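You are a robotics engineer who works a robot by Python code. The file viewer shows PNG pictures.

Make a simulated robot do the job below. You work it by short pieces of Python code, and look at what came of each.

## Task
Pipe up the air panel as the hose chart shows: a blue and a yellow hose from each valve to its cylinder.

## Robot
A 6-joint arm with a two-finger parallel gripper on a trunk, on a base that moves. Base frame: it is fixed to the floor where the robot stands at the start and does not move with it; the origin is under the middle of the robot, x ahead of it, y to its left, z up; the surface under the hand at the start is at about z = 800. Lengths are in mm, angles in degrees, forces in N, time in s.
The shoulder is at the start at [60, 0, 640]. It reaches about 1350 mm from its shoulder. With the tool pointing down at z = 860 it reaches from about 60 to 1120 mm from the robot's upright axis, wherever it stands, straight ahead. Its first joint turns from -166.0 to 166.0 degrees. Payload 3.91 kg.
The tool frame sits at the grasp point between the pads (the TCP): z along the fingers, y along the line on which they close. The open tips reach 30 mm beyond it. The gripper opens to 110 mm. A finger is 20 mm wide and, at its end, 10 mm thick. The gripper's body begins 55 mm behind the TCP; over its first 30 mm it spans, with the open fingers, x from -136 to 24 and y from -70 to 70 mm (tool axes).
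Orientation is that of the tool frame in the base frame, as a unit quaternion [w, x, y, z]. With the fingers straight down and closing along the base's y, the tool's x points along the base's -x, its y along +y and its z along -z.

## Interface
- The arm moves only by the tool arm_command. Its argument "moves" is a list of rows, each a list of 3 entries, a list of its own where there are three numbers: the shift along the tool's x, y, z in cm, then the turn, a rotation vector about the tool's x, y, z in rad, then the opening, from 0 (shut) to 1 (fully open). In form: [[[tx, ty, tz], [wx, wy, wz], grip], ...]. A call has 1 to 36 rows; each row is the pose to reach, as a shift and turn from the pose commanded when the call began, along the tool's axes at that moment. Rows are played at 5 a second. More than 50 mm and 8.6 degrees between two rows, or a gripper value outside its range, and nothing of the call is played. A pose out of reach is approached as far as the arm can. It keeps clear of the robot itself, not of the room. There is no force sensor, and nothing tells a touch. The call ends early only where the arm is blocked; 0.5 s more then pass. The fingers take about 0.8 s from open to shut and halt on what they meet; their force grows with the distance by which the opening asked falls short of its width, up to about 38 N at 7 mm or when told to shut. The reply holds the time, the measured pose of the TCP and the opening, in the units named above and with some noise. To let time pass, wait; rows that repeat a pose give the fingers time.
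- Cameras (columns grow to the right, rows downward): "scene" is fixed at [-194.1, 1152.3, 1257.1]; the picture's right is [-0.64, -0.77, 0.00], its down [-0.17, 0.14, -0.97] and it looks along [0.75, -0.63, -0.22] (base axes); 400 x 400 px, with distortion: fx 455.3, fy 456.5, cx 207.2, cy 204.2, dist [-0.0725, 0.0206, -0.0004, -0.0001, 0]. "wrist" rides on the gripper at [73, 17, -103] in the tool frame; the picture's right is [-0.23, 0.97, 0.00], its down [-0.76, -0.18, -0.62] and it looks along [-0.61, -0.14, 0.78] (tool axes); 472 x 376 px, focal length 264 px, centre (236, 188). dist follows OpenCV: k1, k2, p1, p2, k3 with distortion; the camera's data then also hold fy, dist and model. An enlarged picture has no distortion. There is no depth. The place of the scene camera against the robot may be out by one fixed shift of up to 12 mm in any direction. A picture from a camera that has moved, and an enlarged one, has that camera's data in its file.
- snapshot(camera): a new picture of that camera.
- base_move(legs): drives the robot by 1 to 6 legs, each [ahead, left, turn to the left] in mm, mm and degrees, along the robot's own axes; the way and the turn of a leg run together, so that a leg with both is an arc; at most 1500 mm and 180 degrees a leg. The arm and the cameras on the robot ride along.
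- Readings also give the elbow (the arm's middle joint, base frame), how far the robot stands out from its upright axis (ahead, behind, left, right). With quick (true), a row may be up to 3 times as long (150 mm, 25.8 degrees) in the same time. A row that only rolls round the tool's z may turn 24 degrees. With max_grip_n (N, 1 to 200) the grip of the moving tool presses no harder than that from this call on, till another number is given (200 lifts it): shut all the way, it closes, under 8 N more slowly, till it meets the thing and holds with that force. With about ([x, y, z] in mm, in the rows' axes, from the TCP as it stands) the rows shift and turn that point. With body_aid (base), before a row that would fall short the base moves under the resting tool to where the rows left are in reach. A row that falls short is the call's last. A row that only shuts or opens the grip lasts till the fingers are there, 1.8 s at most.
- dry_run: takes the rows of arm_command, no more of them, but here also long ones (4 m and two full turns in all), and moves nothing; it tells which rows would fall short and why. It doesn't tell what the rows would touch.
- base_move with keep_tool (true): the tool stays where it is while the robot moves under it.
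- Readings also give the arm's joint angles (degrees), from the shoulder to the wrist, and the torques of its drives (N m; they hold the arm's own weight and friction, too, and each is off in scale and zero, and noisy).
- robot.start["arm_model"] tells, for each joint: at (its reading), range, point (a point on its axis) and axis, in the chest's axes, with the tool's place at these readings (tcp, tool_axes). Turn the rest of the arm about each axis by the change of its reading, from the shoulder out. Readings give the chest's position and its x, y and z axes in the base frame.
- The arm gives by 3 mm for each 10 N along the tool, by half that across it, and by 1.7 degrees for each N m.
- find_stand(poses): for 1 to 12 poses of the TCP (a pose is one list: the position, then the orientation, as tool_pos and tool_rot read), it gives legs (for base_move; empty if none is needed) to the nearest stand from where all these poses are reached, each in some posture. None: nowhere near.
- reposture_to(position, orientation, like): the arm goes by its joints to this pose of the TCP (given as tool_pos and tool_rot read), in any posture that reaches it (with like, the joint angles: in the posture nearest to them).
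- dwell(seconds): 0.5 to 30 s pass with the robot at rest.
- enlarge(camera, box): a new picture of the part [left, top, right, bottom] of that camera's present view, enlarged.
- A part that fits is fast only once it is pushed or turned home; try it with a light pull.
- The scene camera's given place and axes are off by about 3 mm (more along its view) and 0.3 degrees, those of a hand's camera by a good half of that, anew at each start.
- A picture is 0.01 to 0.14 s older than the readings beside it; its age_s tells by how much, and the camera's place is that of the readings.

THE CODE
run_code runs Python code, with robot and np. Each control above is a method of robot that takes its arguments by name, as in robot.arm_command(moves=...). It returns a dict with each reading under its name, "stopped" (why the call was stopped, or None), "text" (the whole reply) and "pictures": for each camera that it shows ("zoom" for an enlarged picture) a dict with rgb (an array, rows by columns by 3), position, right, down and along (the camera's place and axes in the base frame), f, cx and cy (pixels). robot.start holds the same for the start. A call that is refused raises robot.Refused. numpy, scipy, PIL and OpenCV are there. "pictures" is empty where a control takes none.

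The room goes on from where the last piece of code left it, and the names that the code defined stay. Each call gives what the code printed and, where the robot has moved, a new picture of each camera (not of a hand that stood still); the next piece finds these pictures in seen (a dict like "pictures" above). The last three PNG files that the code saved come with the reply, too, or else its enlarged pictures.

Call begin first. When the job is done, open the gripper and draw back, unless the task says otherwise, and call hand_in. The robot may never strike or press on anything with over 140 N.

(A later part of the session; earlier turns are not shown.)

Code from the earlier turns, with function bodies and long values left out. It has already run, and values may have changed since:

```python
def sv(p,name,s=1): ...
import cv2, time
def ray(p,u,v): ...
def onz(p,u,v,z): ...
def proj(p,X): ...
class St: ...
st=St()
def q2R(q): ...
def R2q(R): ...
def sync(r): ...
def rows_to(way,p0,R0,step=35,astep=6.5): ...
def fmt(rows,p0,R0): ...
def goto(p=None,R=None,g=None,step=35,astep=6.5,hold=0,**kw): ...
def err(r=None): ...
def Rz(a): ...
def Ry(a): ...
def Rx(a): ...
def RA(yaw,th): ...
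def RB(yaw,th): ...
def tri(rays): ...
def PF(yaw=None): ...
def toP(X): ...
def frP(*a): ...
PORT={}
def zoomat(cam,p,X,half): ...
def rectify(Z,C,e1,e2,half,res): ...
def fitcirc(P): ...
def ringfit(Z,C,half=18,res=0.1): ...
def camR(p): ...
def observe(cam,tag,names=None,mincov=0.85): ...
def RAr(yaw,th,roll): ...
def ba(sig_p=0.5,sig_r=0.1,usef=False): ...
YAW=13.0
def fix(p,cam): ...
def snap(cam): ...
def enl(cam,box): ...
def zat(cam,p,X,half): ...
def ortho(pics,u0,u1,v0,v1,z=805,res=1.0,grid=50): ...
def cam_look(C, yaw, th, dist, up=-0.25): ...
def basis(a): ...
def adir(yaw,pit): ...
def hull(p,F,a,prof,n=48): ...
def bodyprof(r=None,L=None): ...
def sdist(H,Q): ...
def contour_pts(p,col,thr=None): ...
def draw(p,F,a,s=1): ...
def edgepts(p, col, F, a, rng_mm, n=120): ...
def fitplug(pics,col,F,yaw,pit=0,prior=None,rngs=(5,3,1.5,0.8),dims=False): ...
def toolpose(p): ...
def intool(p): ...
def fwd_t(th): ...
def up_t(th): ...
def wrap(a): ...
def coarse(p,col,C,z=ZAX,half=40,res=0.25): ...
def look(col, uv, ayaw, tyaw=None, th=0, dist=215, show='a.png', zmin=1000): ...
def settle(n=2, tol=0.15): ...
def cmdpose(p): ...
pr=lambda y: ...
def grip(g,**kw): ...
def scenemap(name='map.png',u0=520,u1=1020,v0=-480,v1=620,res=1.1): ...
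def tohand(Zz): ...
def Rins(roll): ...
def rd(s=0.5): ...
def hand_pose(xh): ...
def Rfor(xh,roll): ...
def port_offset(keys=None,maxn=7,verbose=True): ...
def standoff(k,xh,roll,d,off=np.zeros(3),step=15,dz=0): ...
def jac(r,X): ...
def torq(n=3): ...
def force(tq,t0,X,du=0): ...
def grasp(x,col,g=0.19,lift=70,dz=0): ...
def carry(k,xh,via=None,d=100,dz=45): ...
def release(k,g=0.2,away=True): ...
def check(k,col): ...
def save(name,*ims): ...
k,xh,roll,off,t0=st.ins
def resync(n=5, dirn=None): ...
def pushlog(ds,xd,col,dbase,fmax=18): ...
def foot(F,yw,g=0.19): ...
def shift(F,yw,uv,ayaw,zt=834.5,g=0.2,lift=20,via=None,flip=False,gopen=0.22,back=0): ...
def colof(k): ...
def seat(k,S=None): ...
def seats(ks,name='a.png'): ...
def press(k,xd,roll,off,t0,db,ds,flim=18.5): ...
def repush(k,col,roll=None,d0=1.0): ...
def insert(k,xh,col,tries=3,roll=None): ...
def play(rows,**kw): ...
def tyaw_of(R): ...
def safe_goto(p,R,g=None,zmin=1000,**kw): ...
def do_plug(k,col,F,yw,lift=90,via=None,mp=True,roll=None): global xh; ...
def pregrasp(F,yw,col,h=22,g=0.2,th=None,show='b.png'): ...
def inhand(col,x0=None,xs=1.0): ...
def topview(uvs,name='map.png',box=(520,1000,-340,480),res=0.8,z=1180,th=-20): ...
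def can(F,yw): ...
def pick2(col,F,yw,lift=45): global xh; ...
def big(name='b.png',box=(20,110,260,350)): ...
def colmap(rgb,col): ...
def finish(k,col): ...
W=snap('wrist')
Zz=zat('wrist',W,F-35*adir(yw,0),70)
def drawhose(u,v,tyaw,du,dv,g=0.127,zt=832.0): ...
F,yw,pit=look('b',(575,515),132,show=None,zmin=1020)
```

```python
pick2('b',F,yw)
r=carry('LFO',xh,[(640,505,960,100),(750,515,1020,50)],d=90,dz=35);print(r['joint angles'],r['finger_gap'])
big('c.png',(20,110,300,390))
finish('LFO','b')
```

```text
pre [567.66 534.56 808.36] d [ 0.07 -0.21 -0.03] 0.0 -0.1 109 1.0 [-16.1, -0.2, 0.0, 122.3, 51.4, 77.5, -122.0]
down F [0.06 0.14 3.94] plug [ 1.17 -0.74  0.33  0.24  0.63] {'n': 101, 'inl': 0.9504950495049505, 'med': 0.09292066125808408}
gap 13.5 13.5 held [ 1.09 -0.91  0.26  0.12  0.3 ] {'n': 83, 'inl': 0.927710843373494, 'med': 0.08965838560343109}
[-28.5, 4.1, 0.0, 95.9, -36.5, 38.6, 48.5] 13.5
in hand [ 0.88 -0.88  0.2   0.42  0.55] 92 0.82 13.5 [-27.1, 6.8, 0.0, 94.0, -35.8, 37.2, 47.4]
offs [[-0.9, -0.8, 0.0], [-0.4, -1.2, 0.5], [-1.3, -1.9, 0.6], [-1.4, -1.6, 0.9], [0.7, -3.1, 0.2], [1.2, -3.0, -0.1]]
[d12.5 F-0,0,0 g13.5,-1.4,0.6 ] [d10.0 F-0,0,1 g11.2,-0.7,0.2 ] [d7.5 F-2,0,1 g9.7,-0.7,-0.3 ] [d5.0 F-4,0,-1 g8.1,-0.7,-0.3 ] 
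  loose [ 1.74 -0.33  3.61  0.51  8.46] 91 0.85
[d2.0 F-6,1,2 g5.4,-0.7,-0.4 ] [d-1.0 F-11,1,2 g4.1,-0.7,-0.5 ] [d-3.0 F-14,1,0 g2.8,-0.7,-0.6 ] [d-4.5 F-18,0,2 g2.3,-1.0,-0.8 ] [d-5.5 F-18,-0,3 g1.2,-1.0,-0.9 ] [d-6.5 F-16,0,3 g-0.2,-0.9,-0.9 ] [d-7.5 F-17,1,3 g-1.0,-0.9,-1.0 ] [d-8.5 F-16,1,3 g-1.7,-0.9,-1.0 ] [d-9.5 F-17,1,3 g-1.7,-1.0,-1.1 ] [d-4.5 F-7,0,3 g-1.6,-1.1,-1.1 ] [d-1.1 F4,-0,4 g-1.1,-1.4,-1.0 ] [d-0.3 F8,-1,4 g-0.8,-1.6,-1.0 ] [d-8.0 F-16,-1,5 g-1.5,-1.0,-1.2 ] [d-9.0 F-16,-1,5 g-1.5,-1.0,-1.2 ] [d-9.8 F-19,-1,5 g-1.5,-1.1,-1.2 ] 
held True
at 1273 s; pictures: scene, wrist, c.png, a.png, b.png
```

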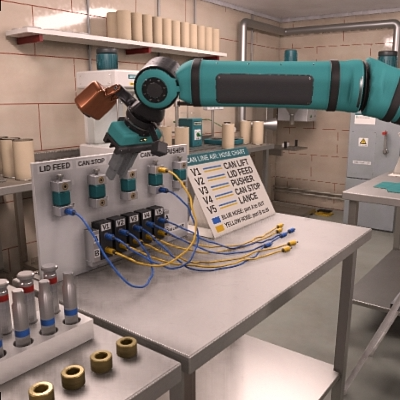

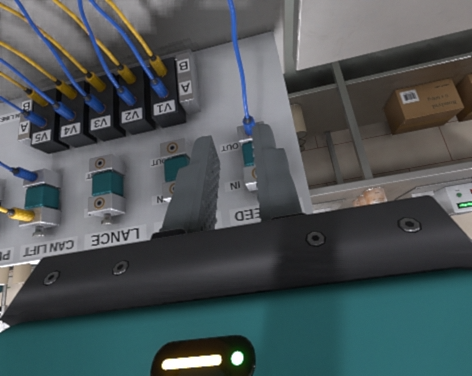

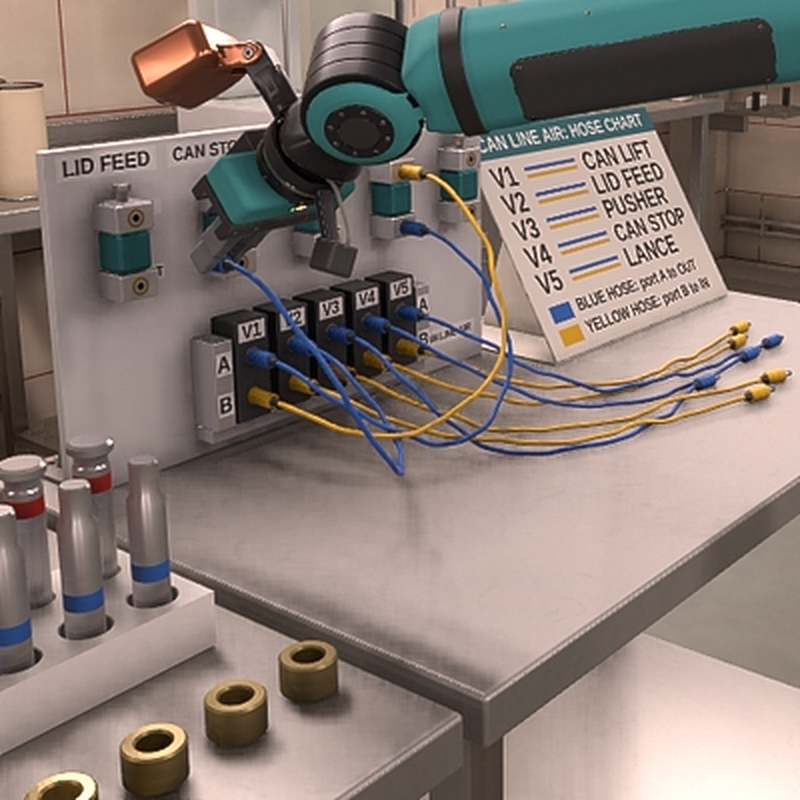

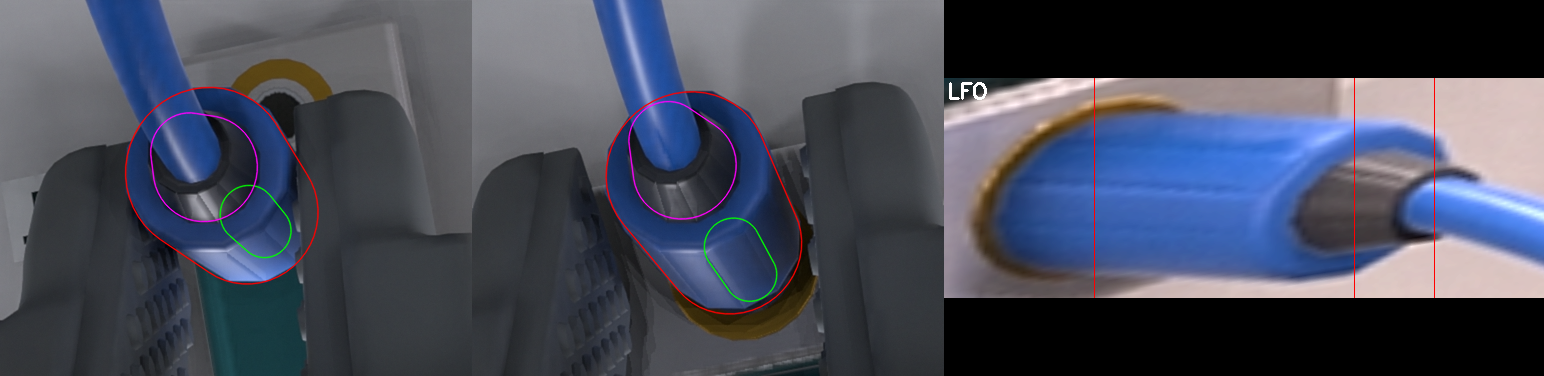

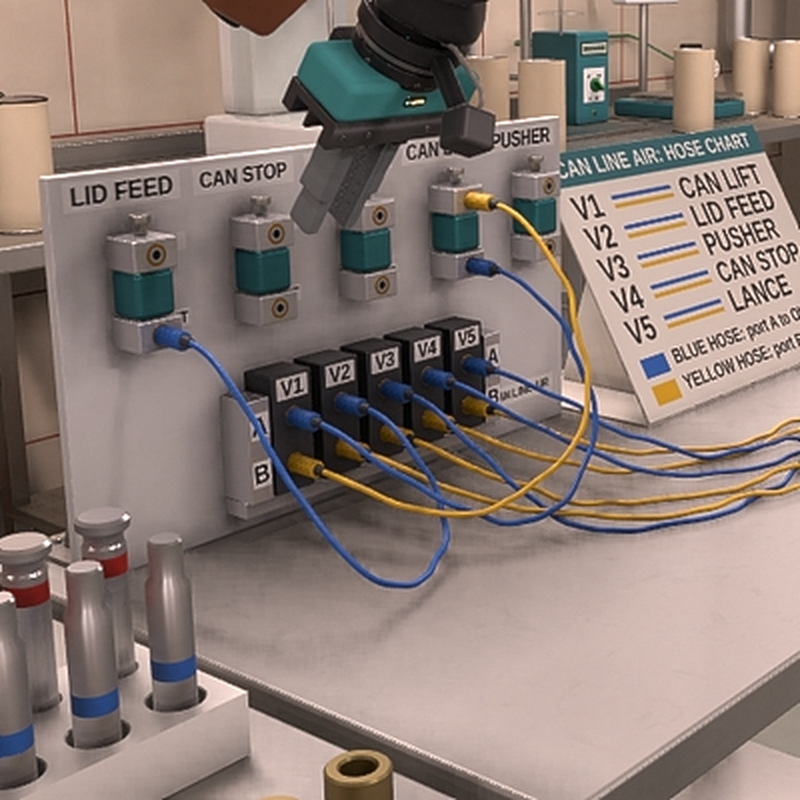

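```python
def press(k,xd,roll,off,t0,db,ds,flim=18.5):
    for d in ds:
        standoff(k,xd,roll,d,off,step=3);f=force(torq(2),t0,PORT[k],db-d);o=port_offset(verbose=False,maxn=2)
        g=None if o is None else toP(o-off)+[d,0,0];ro=toP(err()[1])
        print(f'[d{d:.1f} F{f[0]:.0f},{f[1]:.0f},{f[2]:.0f}','' if g is None else f'g{g[0]:.1f},{g[1]:.1f},{g[2]:.1f}',('ROT',ro) if np.linalg.norm(ro)>1.3 else '',end='] ')
        lim=flim if (flim<10 or d<=-7.4) else 27
        if -f[0]>lim or f[0]>4: break
    return d,f,g
F,yw,pit=look('y',(676,-40),-97,tyaw=83,show=None,zmin=1100)
save('a.png',st.lookim,foot(F,yw))
```

```text
look [664.13 -47.22 808.03] yaw -103.6 pit 0.0 {'n': 96, 'inl': 0.96875, 'med': 0.04975546536788948} area 382
at 1279 s; pictures: scene, wrist, a.png
```

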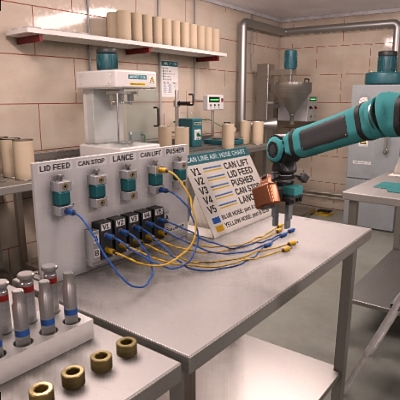

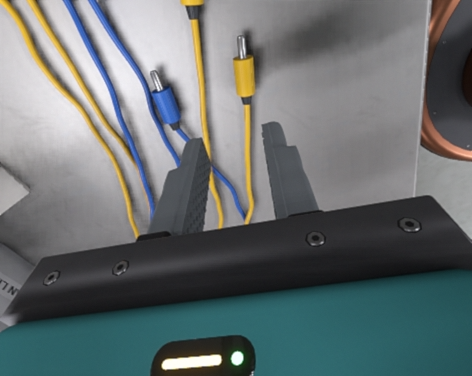

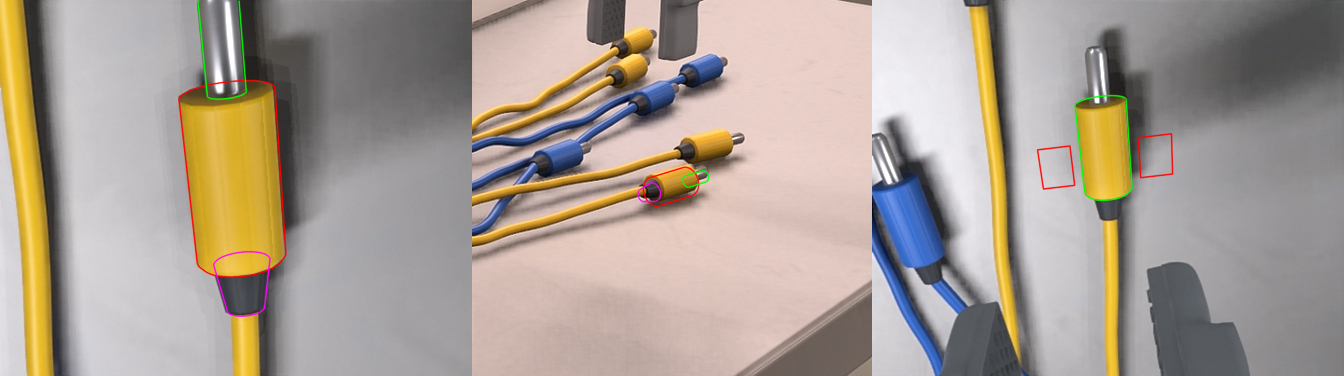

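```python
shift(F,yw,(575,515),-228,zt=832.5,lift=30,flip=True,via=[(570,120,30,-140),(520,264,30,-165),(520,420,30,-200)])
goto(st.p+[0,0,120]);big('b.png',(20,110,300,390))
F,yw,pit=look('y',(572,520),122,show=None,zmin=1020)
save('a.png',st.lookim,foot(F,yw));print(st.last['joint angles']);can(F,yw)
```

```text
gap 13.4
gap 13.4
Traceback (most recent call last):
  File "code67", line 3, in <module>
    F,yw,pit=look('y',(572,520),122,show=None,zmin=1020)
             ~~~~^^^^^^^^^^^^^^^^^^^^^^^^^^^^^^^^^^^^^^^
  File "code19", line 29, in look
    W=snap('wrist');Zz=zat('wrist',W,C,55);c,yw,area=coarse(Zz,col,C)
                                           ^^^^^^^^^
TypeError: cannot unpack non-iterable NoneType object
at 1305 s; pictures: scene, wrist, b.png
```

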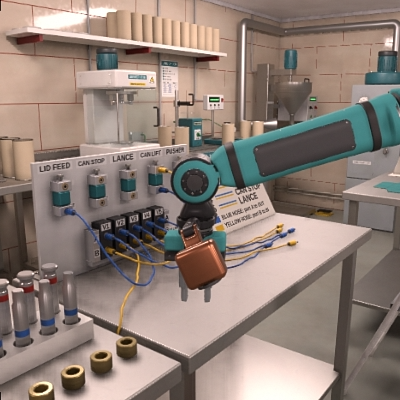

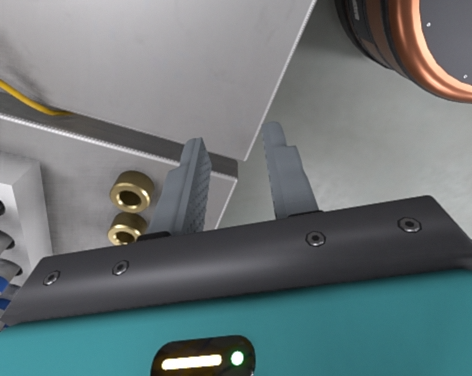

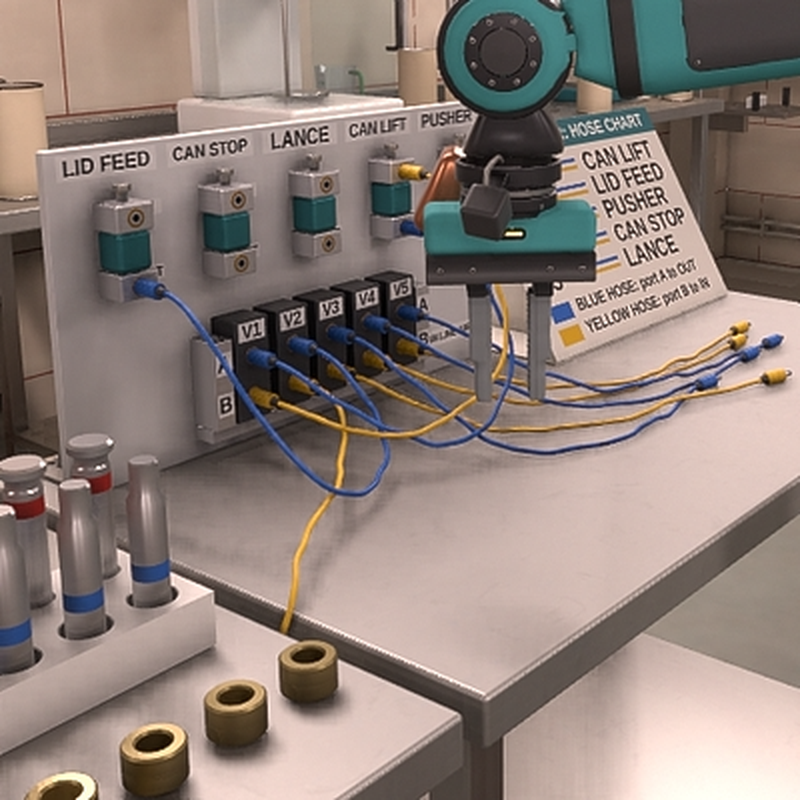

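```python
C=frP(730,570,803)
p,R=cam_look(C,YAW+0,0,290,up=-0.35);print(toP(p))
safe_goto(p+[0,0,0],R,g=1.0,zmin=1080);rd()
W=snap('wrist');Zz=enl('wrist',[110,0,360,199])
sv(Zz,'a.png',2);ortho([W,Zz],620,900,440,700,z=803,res=0.35,grid=20).save('b.png')
```

```text
[708.63 575.4  972.44]
at 1311 s; pictures: scene, wrist, a.png, b.png
```

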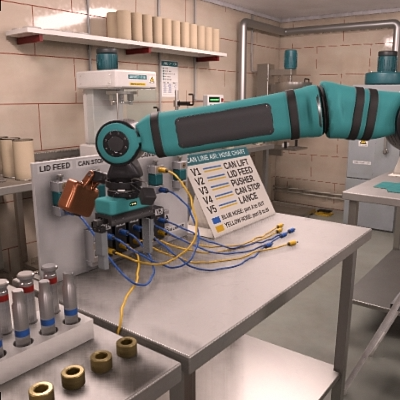

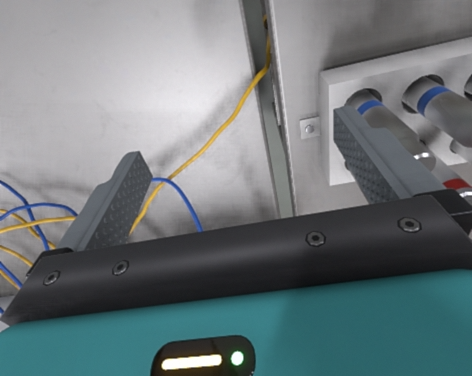

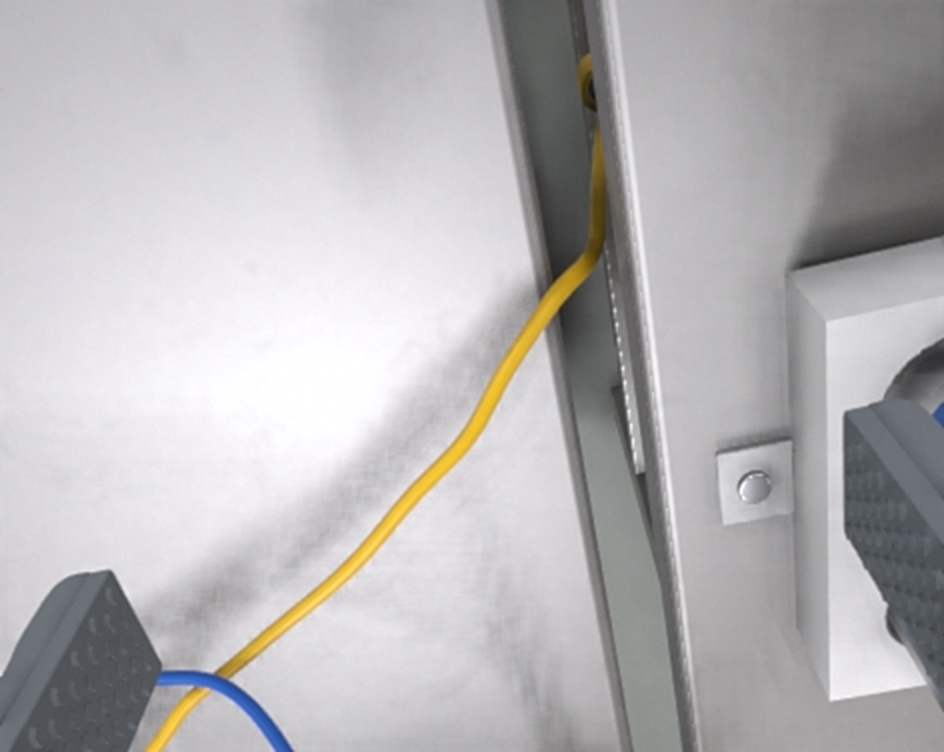

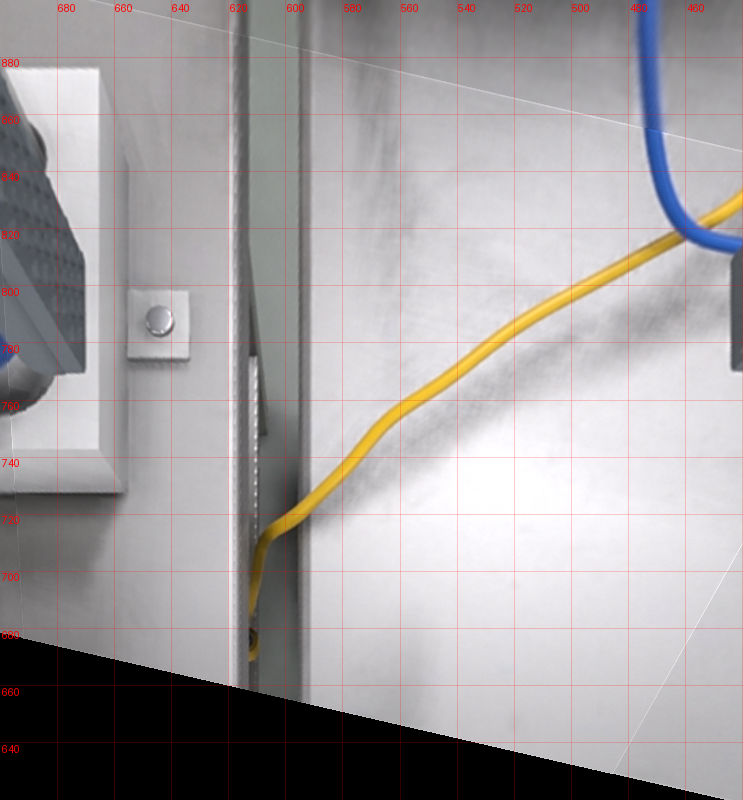

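```python
R=RA(YAW+133,0);c=np.array([-1,-0.8,0]);at=lambda u,v,z,R=R:np.r_[(frP(u,v,0)-R@c)[:2],z]
goto(st.p+[0,0,110],g=0.2);safe_goto(at(690,520,1080),R,zmin=1080);goto(at(735,565,900),R);goto(at(749,567,855),R);rd()
W=snap('wrist');Zz=zat('wrist',W,frP(749,567,805),60)
im=Zz['rgb'].copy();a=adir(YAW+133,0);l=np.cross([0,0,1.],a)
for sg in(-1,1):
    X=np.array([frP(749,567,806)+a*x+sg*l*y for x,y in((-10,11),(10,11),(10,21),(-10,21))])
    cv2.polylines(im,[np.round((proj(Zz,X)-.5)*16).astype(np.int32)],True,(255,0,0),1,cv2.LINE_AA,4)
save('a.png',im,enl('scene',[60,240,180,360])['rgb'])
```

```text
at 1320 s; pictures: scene, wrist, a.png
```

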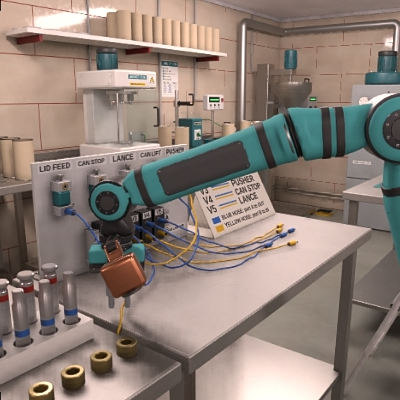

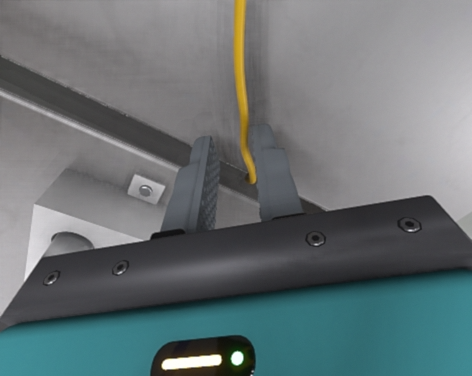

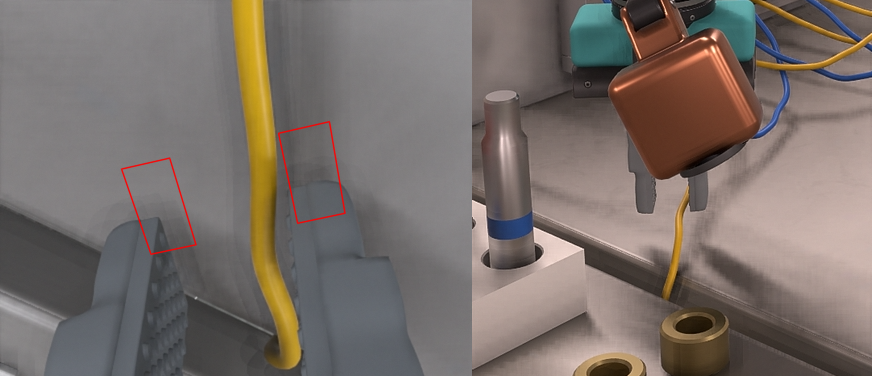

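```python
st.track=False
goto(st.p+3*l,R);goto(np.r_[st.p[:2],832.5],R,step=8)
print('gap',grip(0,max_grip_n=10));rd(0.8);print(st.last['finger_gap'])
p0=st.p.copy();goto(p0+[0,0,4]);t0=torq(4);r0=np.linalg.norm(st.p[:2]-[86,243.5])
for h,b in((15,8),(30,16),(45,24),(60,30),(75,34),(90,36),(105,38),(120,38)):
    goto(p0-b*a+[0,0,h],step=6);du=np.linalg.norm(st.p[:2]-[86,243.5])-r0
    f=force(torq(2),t0,st.p,du);print(h,b,f.round(1),st.last['finger_gap'])
    if f[2]<-3.5: break
save('a.png',cv2.resize(enl('scene',[60,240,180,360])['rgb'],None,fx=1.5,fy=1.5))
```

```text
gap 4.4
4.4
15 8 [-0.4  0.   0.3] 4.4
30 16 [0.1 0.1 0.3] 4.4
45 24 [-0.4 -0.3  0.4] 4.4
60 30 [-0.2  0.   0.4] 4.4
75 34 [-0.1 -0.1  0.4] 4.4
90 36 [-0.4 -0.1 -0.2] 4.4
105 38 [-0.5  0.1 -0.2] 4.4
120 38 [-0.6 -0.2  0.2] 4.4
at 1345 s; pictures: scene, wrist, a.png
```

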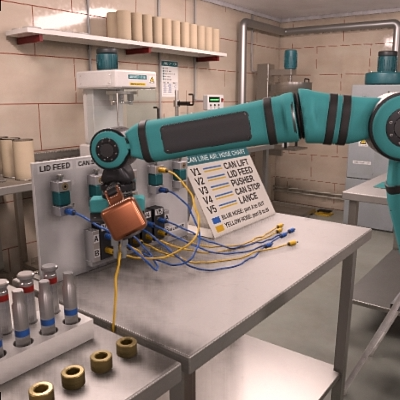

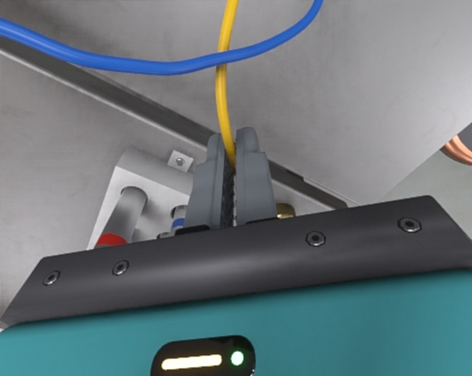

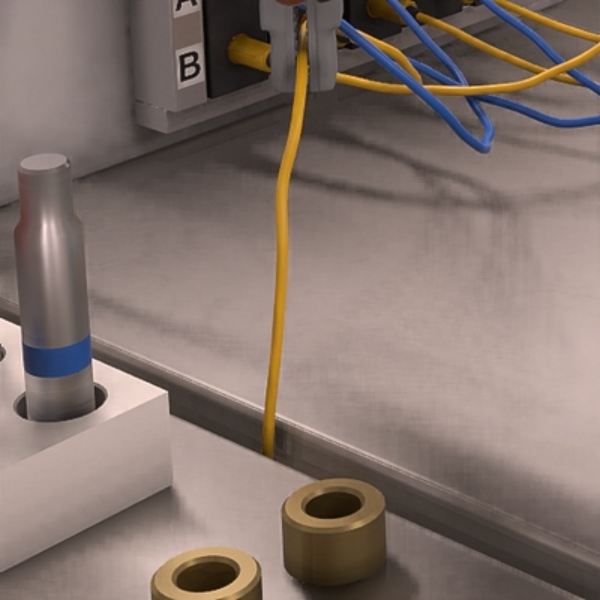

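```python
for h,du_ in((135,6),(150,12),(162,18),(174,24),(186,30),(198,34),(210,38)):
    goto(p0-38*a+[0,0,h]+frP(du_,0,0),step=6);du=np.linalg.norm(st.p[:2]-[86,243.5])-r0
    f=force(torq(2),t0,st.p,du);print(h,f.round(1),st.last['finger_gap'])
    if np.linalg.norm(f)>3: break
big('b.png',(20,140,240,360))
```

```text
135 [-0.2 -0.1  0.3] 4.4
150 [-0.4 -0.3 -0.1] 4.4
162 [-0.3 -0.  -0.3] 4.4
174 [-0.2 -0.2 -0.3] 4.4
186 [-0.  -0.3 -0.8] 4.4
198 [-0.1 -0.3 -0.6] 4.4
210 [-0.  -0.4 -1.2] 4.4
at 1361 s; pictures: scene, wrist, b.png
```

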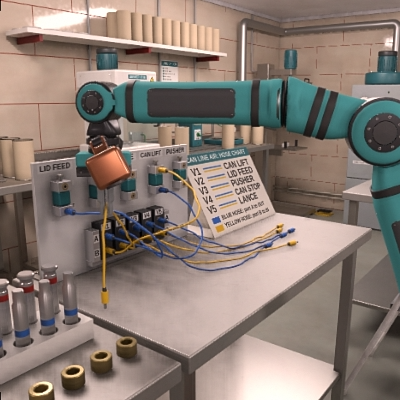

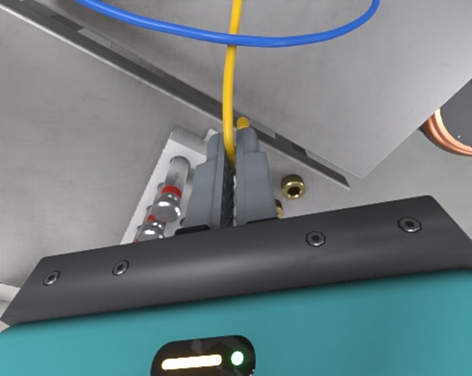

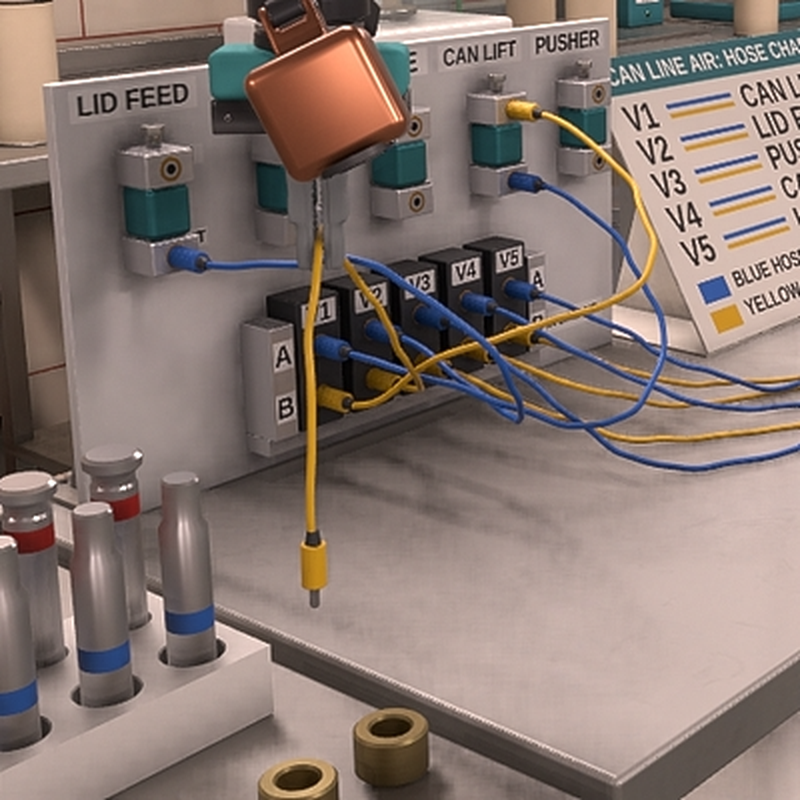

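```python
st.track=True
way=[]
for u,v,z,ya in((760,480,1040,120),(735,440,1018,112),(715,385,965,105),(695,325,900,100),(682,280,850,98),(680,272,834,98)):
    R=RA(YAW+ya,0);way.append((at(u,v,z,R),R,0))
play(rows_to(way,st.p,st.R,10,3));rd(1.5)
A_=enl('scene',[60,190,260,390])['rgb']
grip(0.1,max_grip_n=200);rd(2);B_=enl('scene',[60,190,260,390])['rgb']
save('a.png',*[cv2.resize(i,None,fx=1.5,fy=1.5,interpolation=cv2.INTER_CUBIC) for i in(A_,B_)])
```

```text
at 1380 s; pictures: scene, wrist, a.png
```

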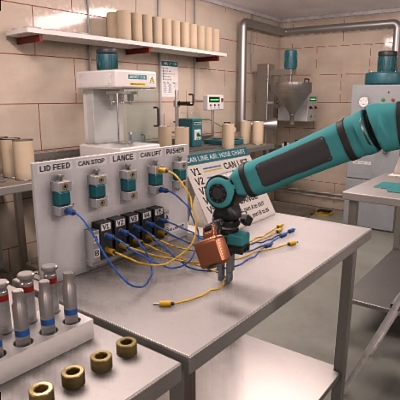

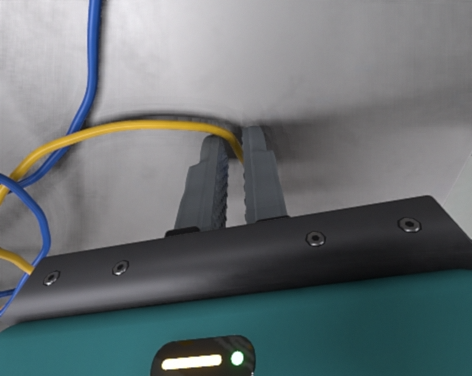

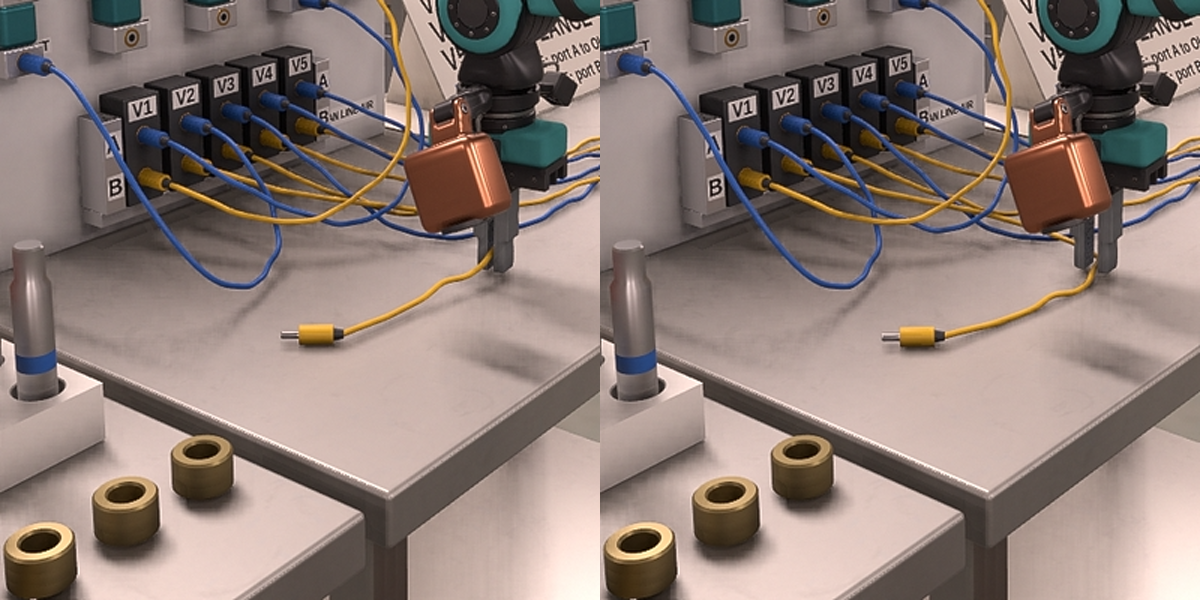

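```python
grip(0.3);rd(1);goto(st.p+[0,0,30],step=6);goto(st.p+[0,0,120],step=20);rd(1)
S=snap('scene');sv(enl('scene',[60,190,260,390]),'b.png',1.5)
print(toP(onz(S,165,302,808)))
```

```text
[717.13 459.45 808.  ]
at 1386 s; pictures: scene, wrist, b.png
```

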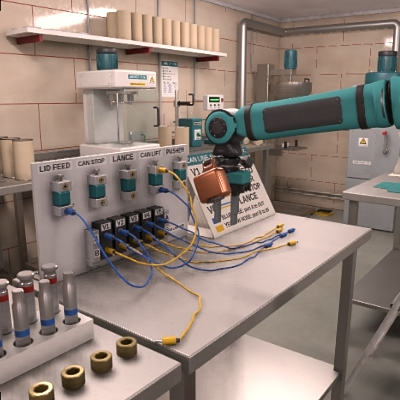

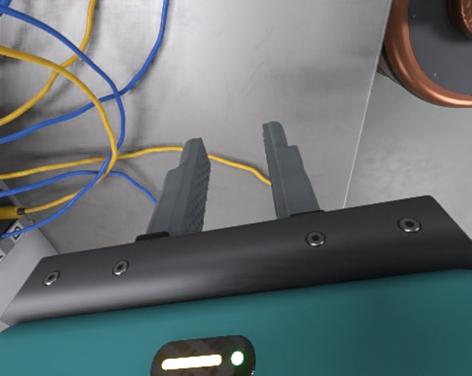

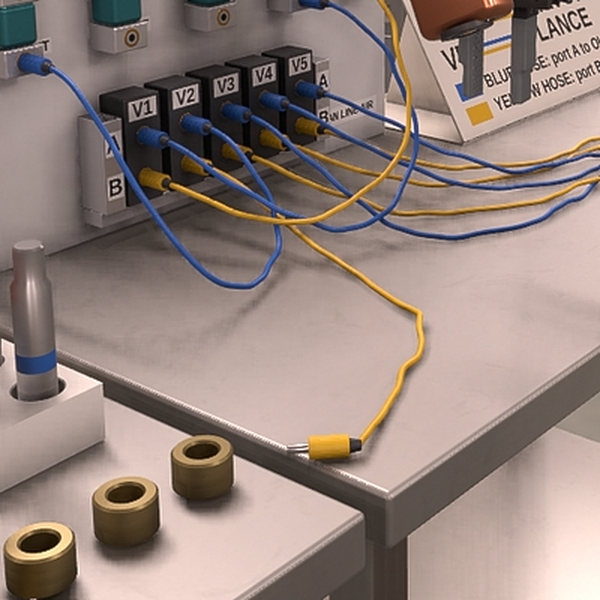

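```python
S=snap('scene');Z1=enl('scene',[135,305,205,375]);c,yw,area=coarse(Z1,'y',onz(S,171,340,808));print(toP(c),yw-YAW)
rd(0.5);Z2=enl('scene',[135,305,205,375]);c2,yw,area=coarse(Z2,'y',c);print(toP(c2),yw-YAW)
F,yw,pit=look('y',toP(c2)[:2],50,show=None,zmin=1000)
save('a.png',st.lookim,foot(F,yw));print(st.last['joint angles'])
```

```text
[596.31 581.64 807.5 ] 126.8037961986035
[596.3  581.65 807.5 ] 128.040092351269
look [603.95 596.86 808.67] yaw 43.9 pit -0.2 {'n': 104, 'inl': 0.9903846153846154, 'med': 0.05532997385867243} area 388
[-38.9, 1.2, 0.0, 105.2, 0.1, 73.3, -11.6]
at 1390 s; pictures: scene, wrist, a.png
```

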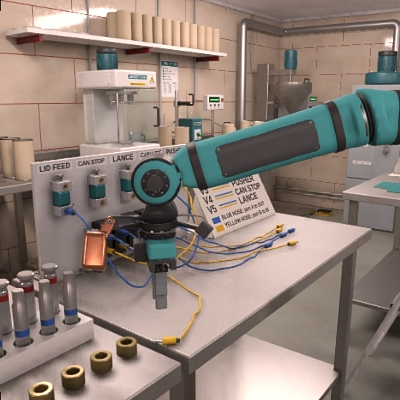

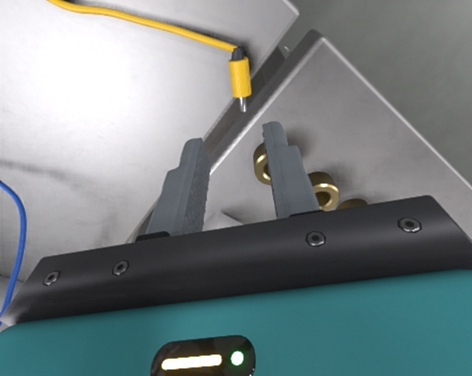

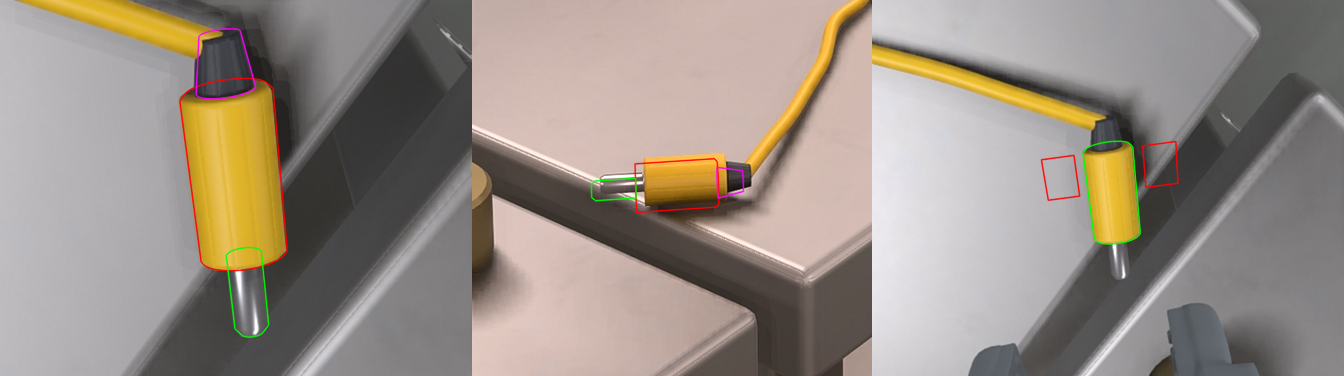

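```python
assert can(F,yw)
pick2('y',F,yw,lift=60)
r=carry('LFI',xh,[(640,540,960,45),(750,520,1070,25)],d=90,dz=35);print(r['joint angles'],r['finger_gap'])
print(inhand('y'));save('a.png',st.preim,st.gim,st.him);big('b.png',(20,110,300,390))
```

```text
every row is in reach
pre [604.66 595.81 808.72] d [-0.21 -1.25  0.05] 0.4 -0.0 100 0.99 [-37.4, -12.3, 0.0, 134.2, 35.8, 8.8, -39.6]
down F [-0.66  0.1   1.69] plug [ 1.11  0.52  0.41 -0.25  0.5 ] {'n': 95, 'inl': 0.9263157894736842, 'med': 0.08795935637411212}
gap 13.5 13.5 held [ 0.95 -0.98  0.41 -0.02  0.57] {'n': 84, 'inl': 0.9285714285714286, 'med': 0.10757964446246501}
[-28.1, 4.0, 0.0, 89.9, -31.9, 43.6, 42.9] 13.5
(array([ 0.87, -0.97,  0.47,  0.15,  0.83]), {'n': 88, 'inl': 0.8295454545454546, 'med': 0.07945193066185692})
at 1408 s; pictures: scene, wrist, a.png, b.png
```

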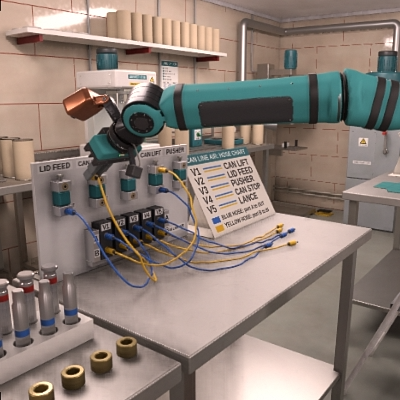

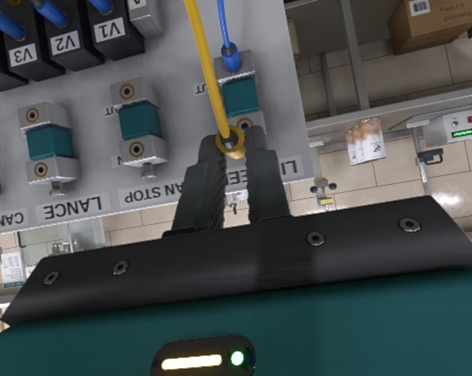

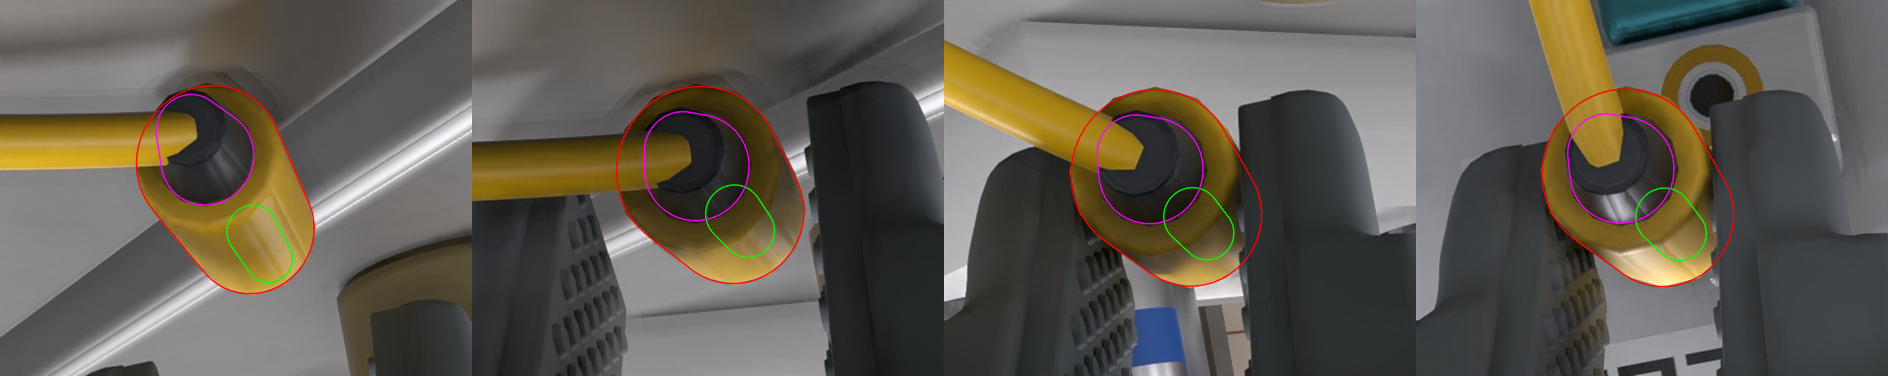

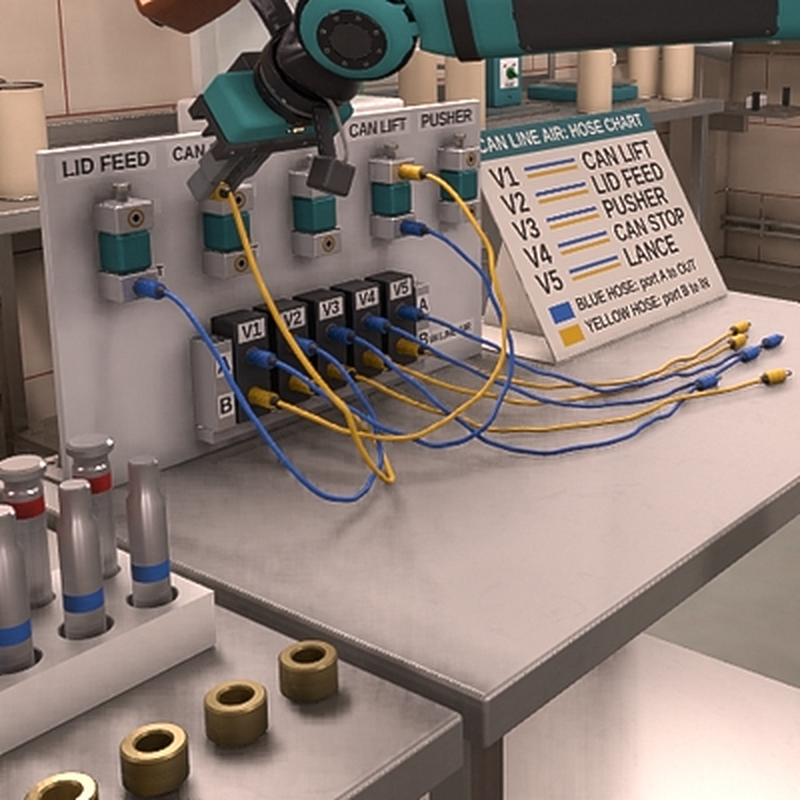

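```python
finish('LFI','y')
```

```text
in hand [ 0.84 -0.97  0.56  0.06  1.17] 91 0.8 13.5 [-27.1, 6.5, 0.0, 88.1, -31.0, 42.3, 41.4]
offs [[-0.3, -1.6, 1.8], [-0.4, -1.8, 2.0], [0.0, -1.9, 2.1], [-0.4, -1.3, 2.0], [0.5, -1.3, 1.0], [0.3, -1.4, 1.1]]
[d12.5 F0,-0,0 g12.6,0.5,-0.8 ] [d10.0 F0,0,-1 g10.0,0.4,-0.2 ] [d7.5 F-1,1,-1 g8.4,-0.0,0.2 ] [d5.0 F-2,1,-2 g6.5,-0.1,0.1 ] 
  loose [1.89 0.34 6.59 2.26 4.78] 110 0.75
[d2.0 F-4,-0,-3 g5.2,-0.4,-0.0 ] [d-1.0 F-8,0,-3 g4.1,-0.5,-0.2 ] [d-3.0 F-11,0,-2 g3.4,-0.6,-0.3 ] [d-4.5 F-7,-1,-2 g0.9,-0.5,-0.3 ] [d-5.5 F-8,0,-2 g-0.8,-0.5,-0.3 ] [d-6.5 F-11,0,-2 g-0.7,-0.6,-0.4 ] [d-7.5 F-15,1,-3 g-0.4,-0.7,-0.4 ] [d-8.5 F-15,1,-3 g-0.4,-0.7,-0.4 ] [d-9.5 F-19,1,-3 g-0.2,-0.8,-0.4 ] [d-4.5 F-7,1,-5 g-0.6,-0.7,-0.4 ] [d-1.0 F5,1,-4 g-1.5,-0.4,-0.0 ] [d-8.0 F-11,1,-5 g-0.4,-0.7,-0.5 ] [d-9.0 F-14,0,-3 g-0.3,-0.8,-0.5 ] [d-9.8 F-17,-0,-6 g0.1,-0.8,-0.6 ] 
held True
at 1460 s; pictures: scene, wrist, a.png, b.png
```

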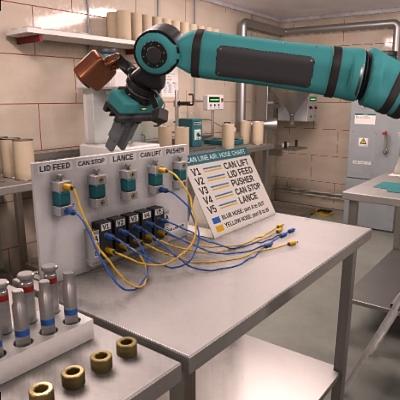

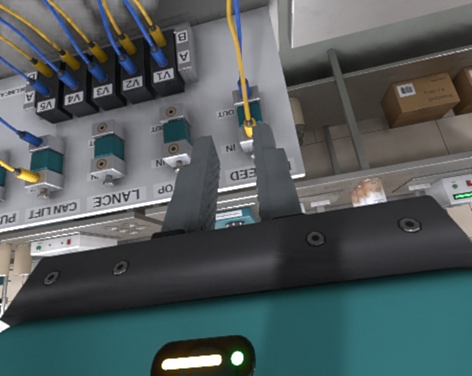

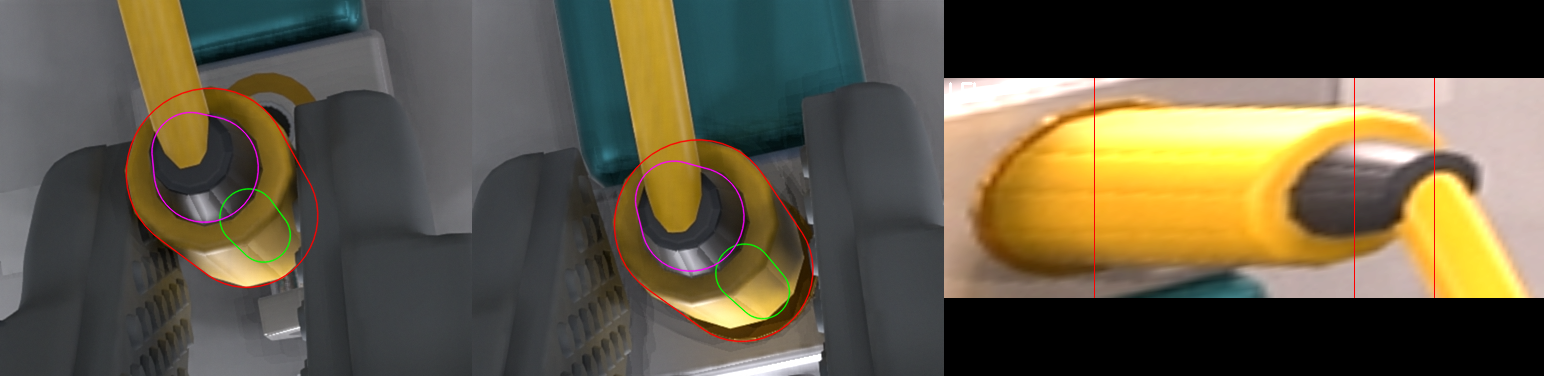

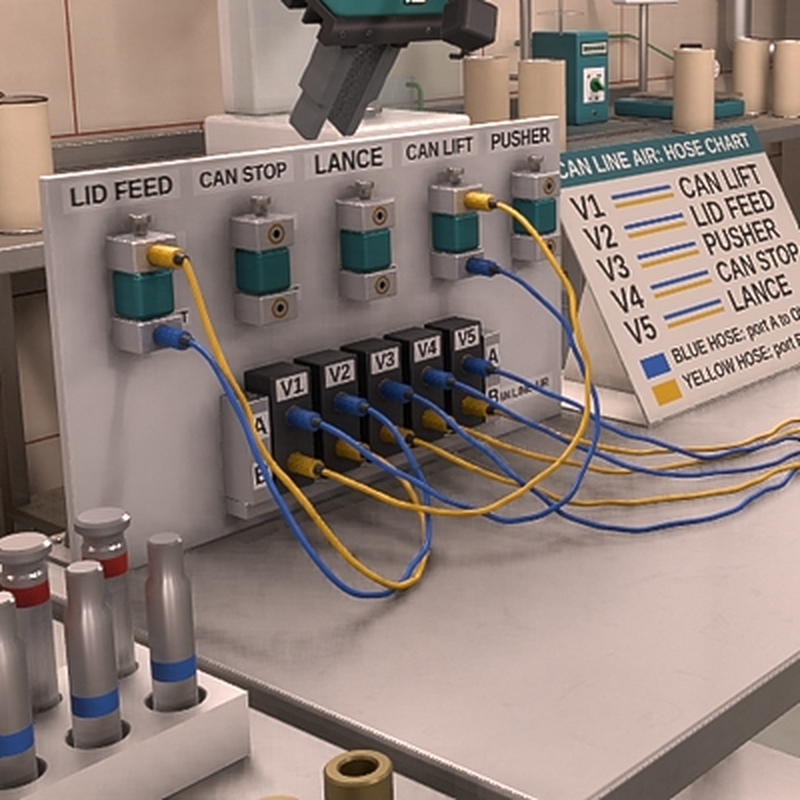

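```python
safe_goto(frP(640,-100,1150),RA(YAW-45,10),g=0.3,zmin=1150);scenemap()
F,yw,pit=look('b',(750,-243),-88,show=None,zmin=1100)
save('a.png',st.lookim,foot(F,yw));can(F,yw)
```

```text
look [ 744.94 -247.39  808.3 ] yaw -93.8 pit 0.1 {'n': 104, 'inl': 0.9711538461538461, 'med': 0.02337787984120744} area 392
every row is in reach
at 1469 s; pictures: scene, wrist, map.png, a.png
```

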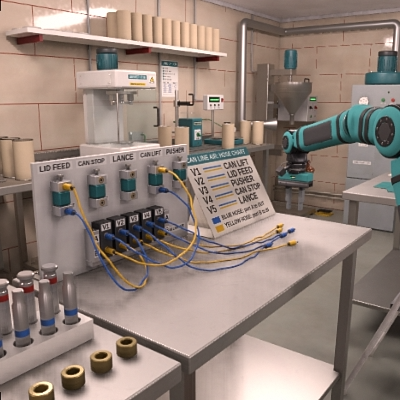

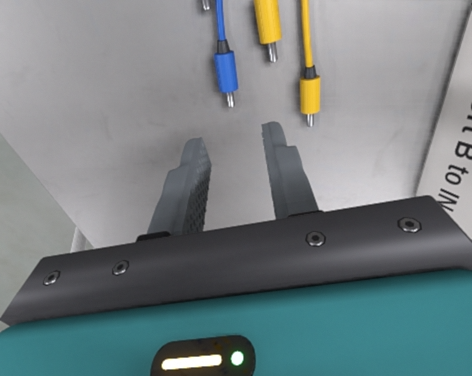

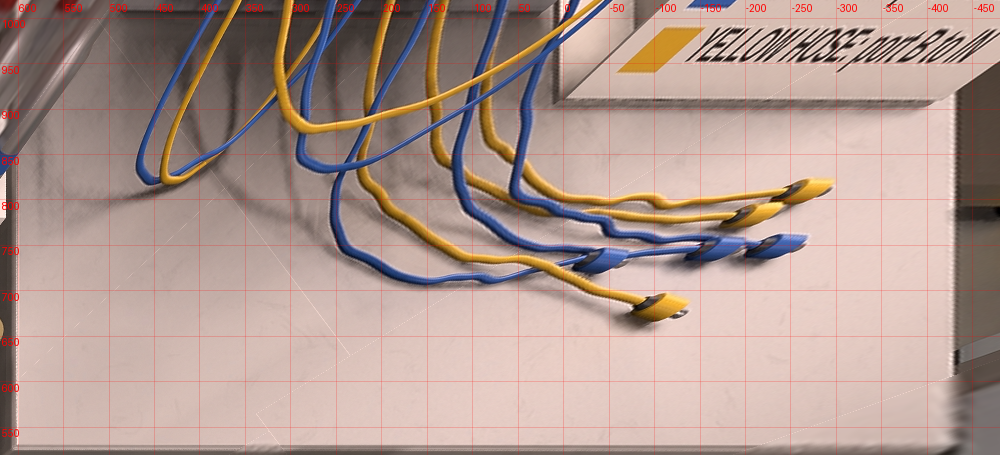

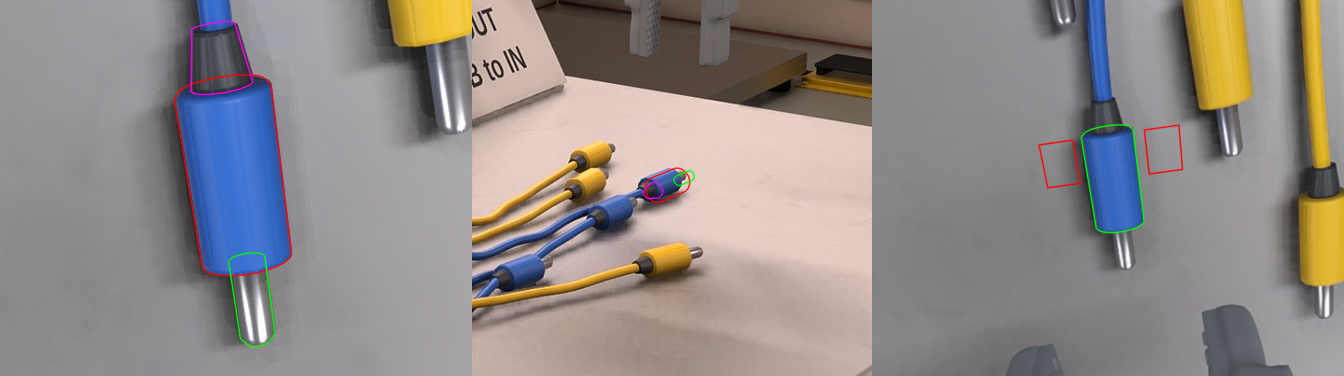

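```python
pick2('b',F,yw)
r=carry('LAO',xh,[(720,-150,920,-85),(690,20,1010,-45),(720,220,1030,-8)],d=90,dz=35);print(r['joint angles'],r['finger_gap'])
print(inhand('b'));save('a.png',st.gim,st.him);big('b.png',(20,110,300,390))
```

```text
pre [ 744.2  -248.01  810.87] d [ 0.67 -0.69  2.57] -0.2 -0.0 109 0.99 [23.5, 12.7, 0.0, 106.7, -60.0, 56.9, 103.1]
down F [ 0.2  -0.84 -0.5 ] plug [ 1.1  -0.38 -0.71  0.33  0.17] {'n': 107, 'inl': 0.9158878504672897, 'med': 0.08614190837905004}
gap 13.7 13.7 held [ 1.04 -0.86 -0.69  0.21  0.37] {'n': 90, 'inl': 0.9111111111111111, 'med': 0.07810494792317711}
[-8.0, -2.3, 0.0, 103.0, -12.6, 29.3, 16.4] 13.7
(array([ 0.88, -0.95, -0.51, -0.16,  0.9 ]), {'n': 94, 'inl': 0.8723404255319149, 'med': 0.10110052345667532})
at 1489 s; pictures: scene, wrist, a.png, b.png
```

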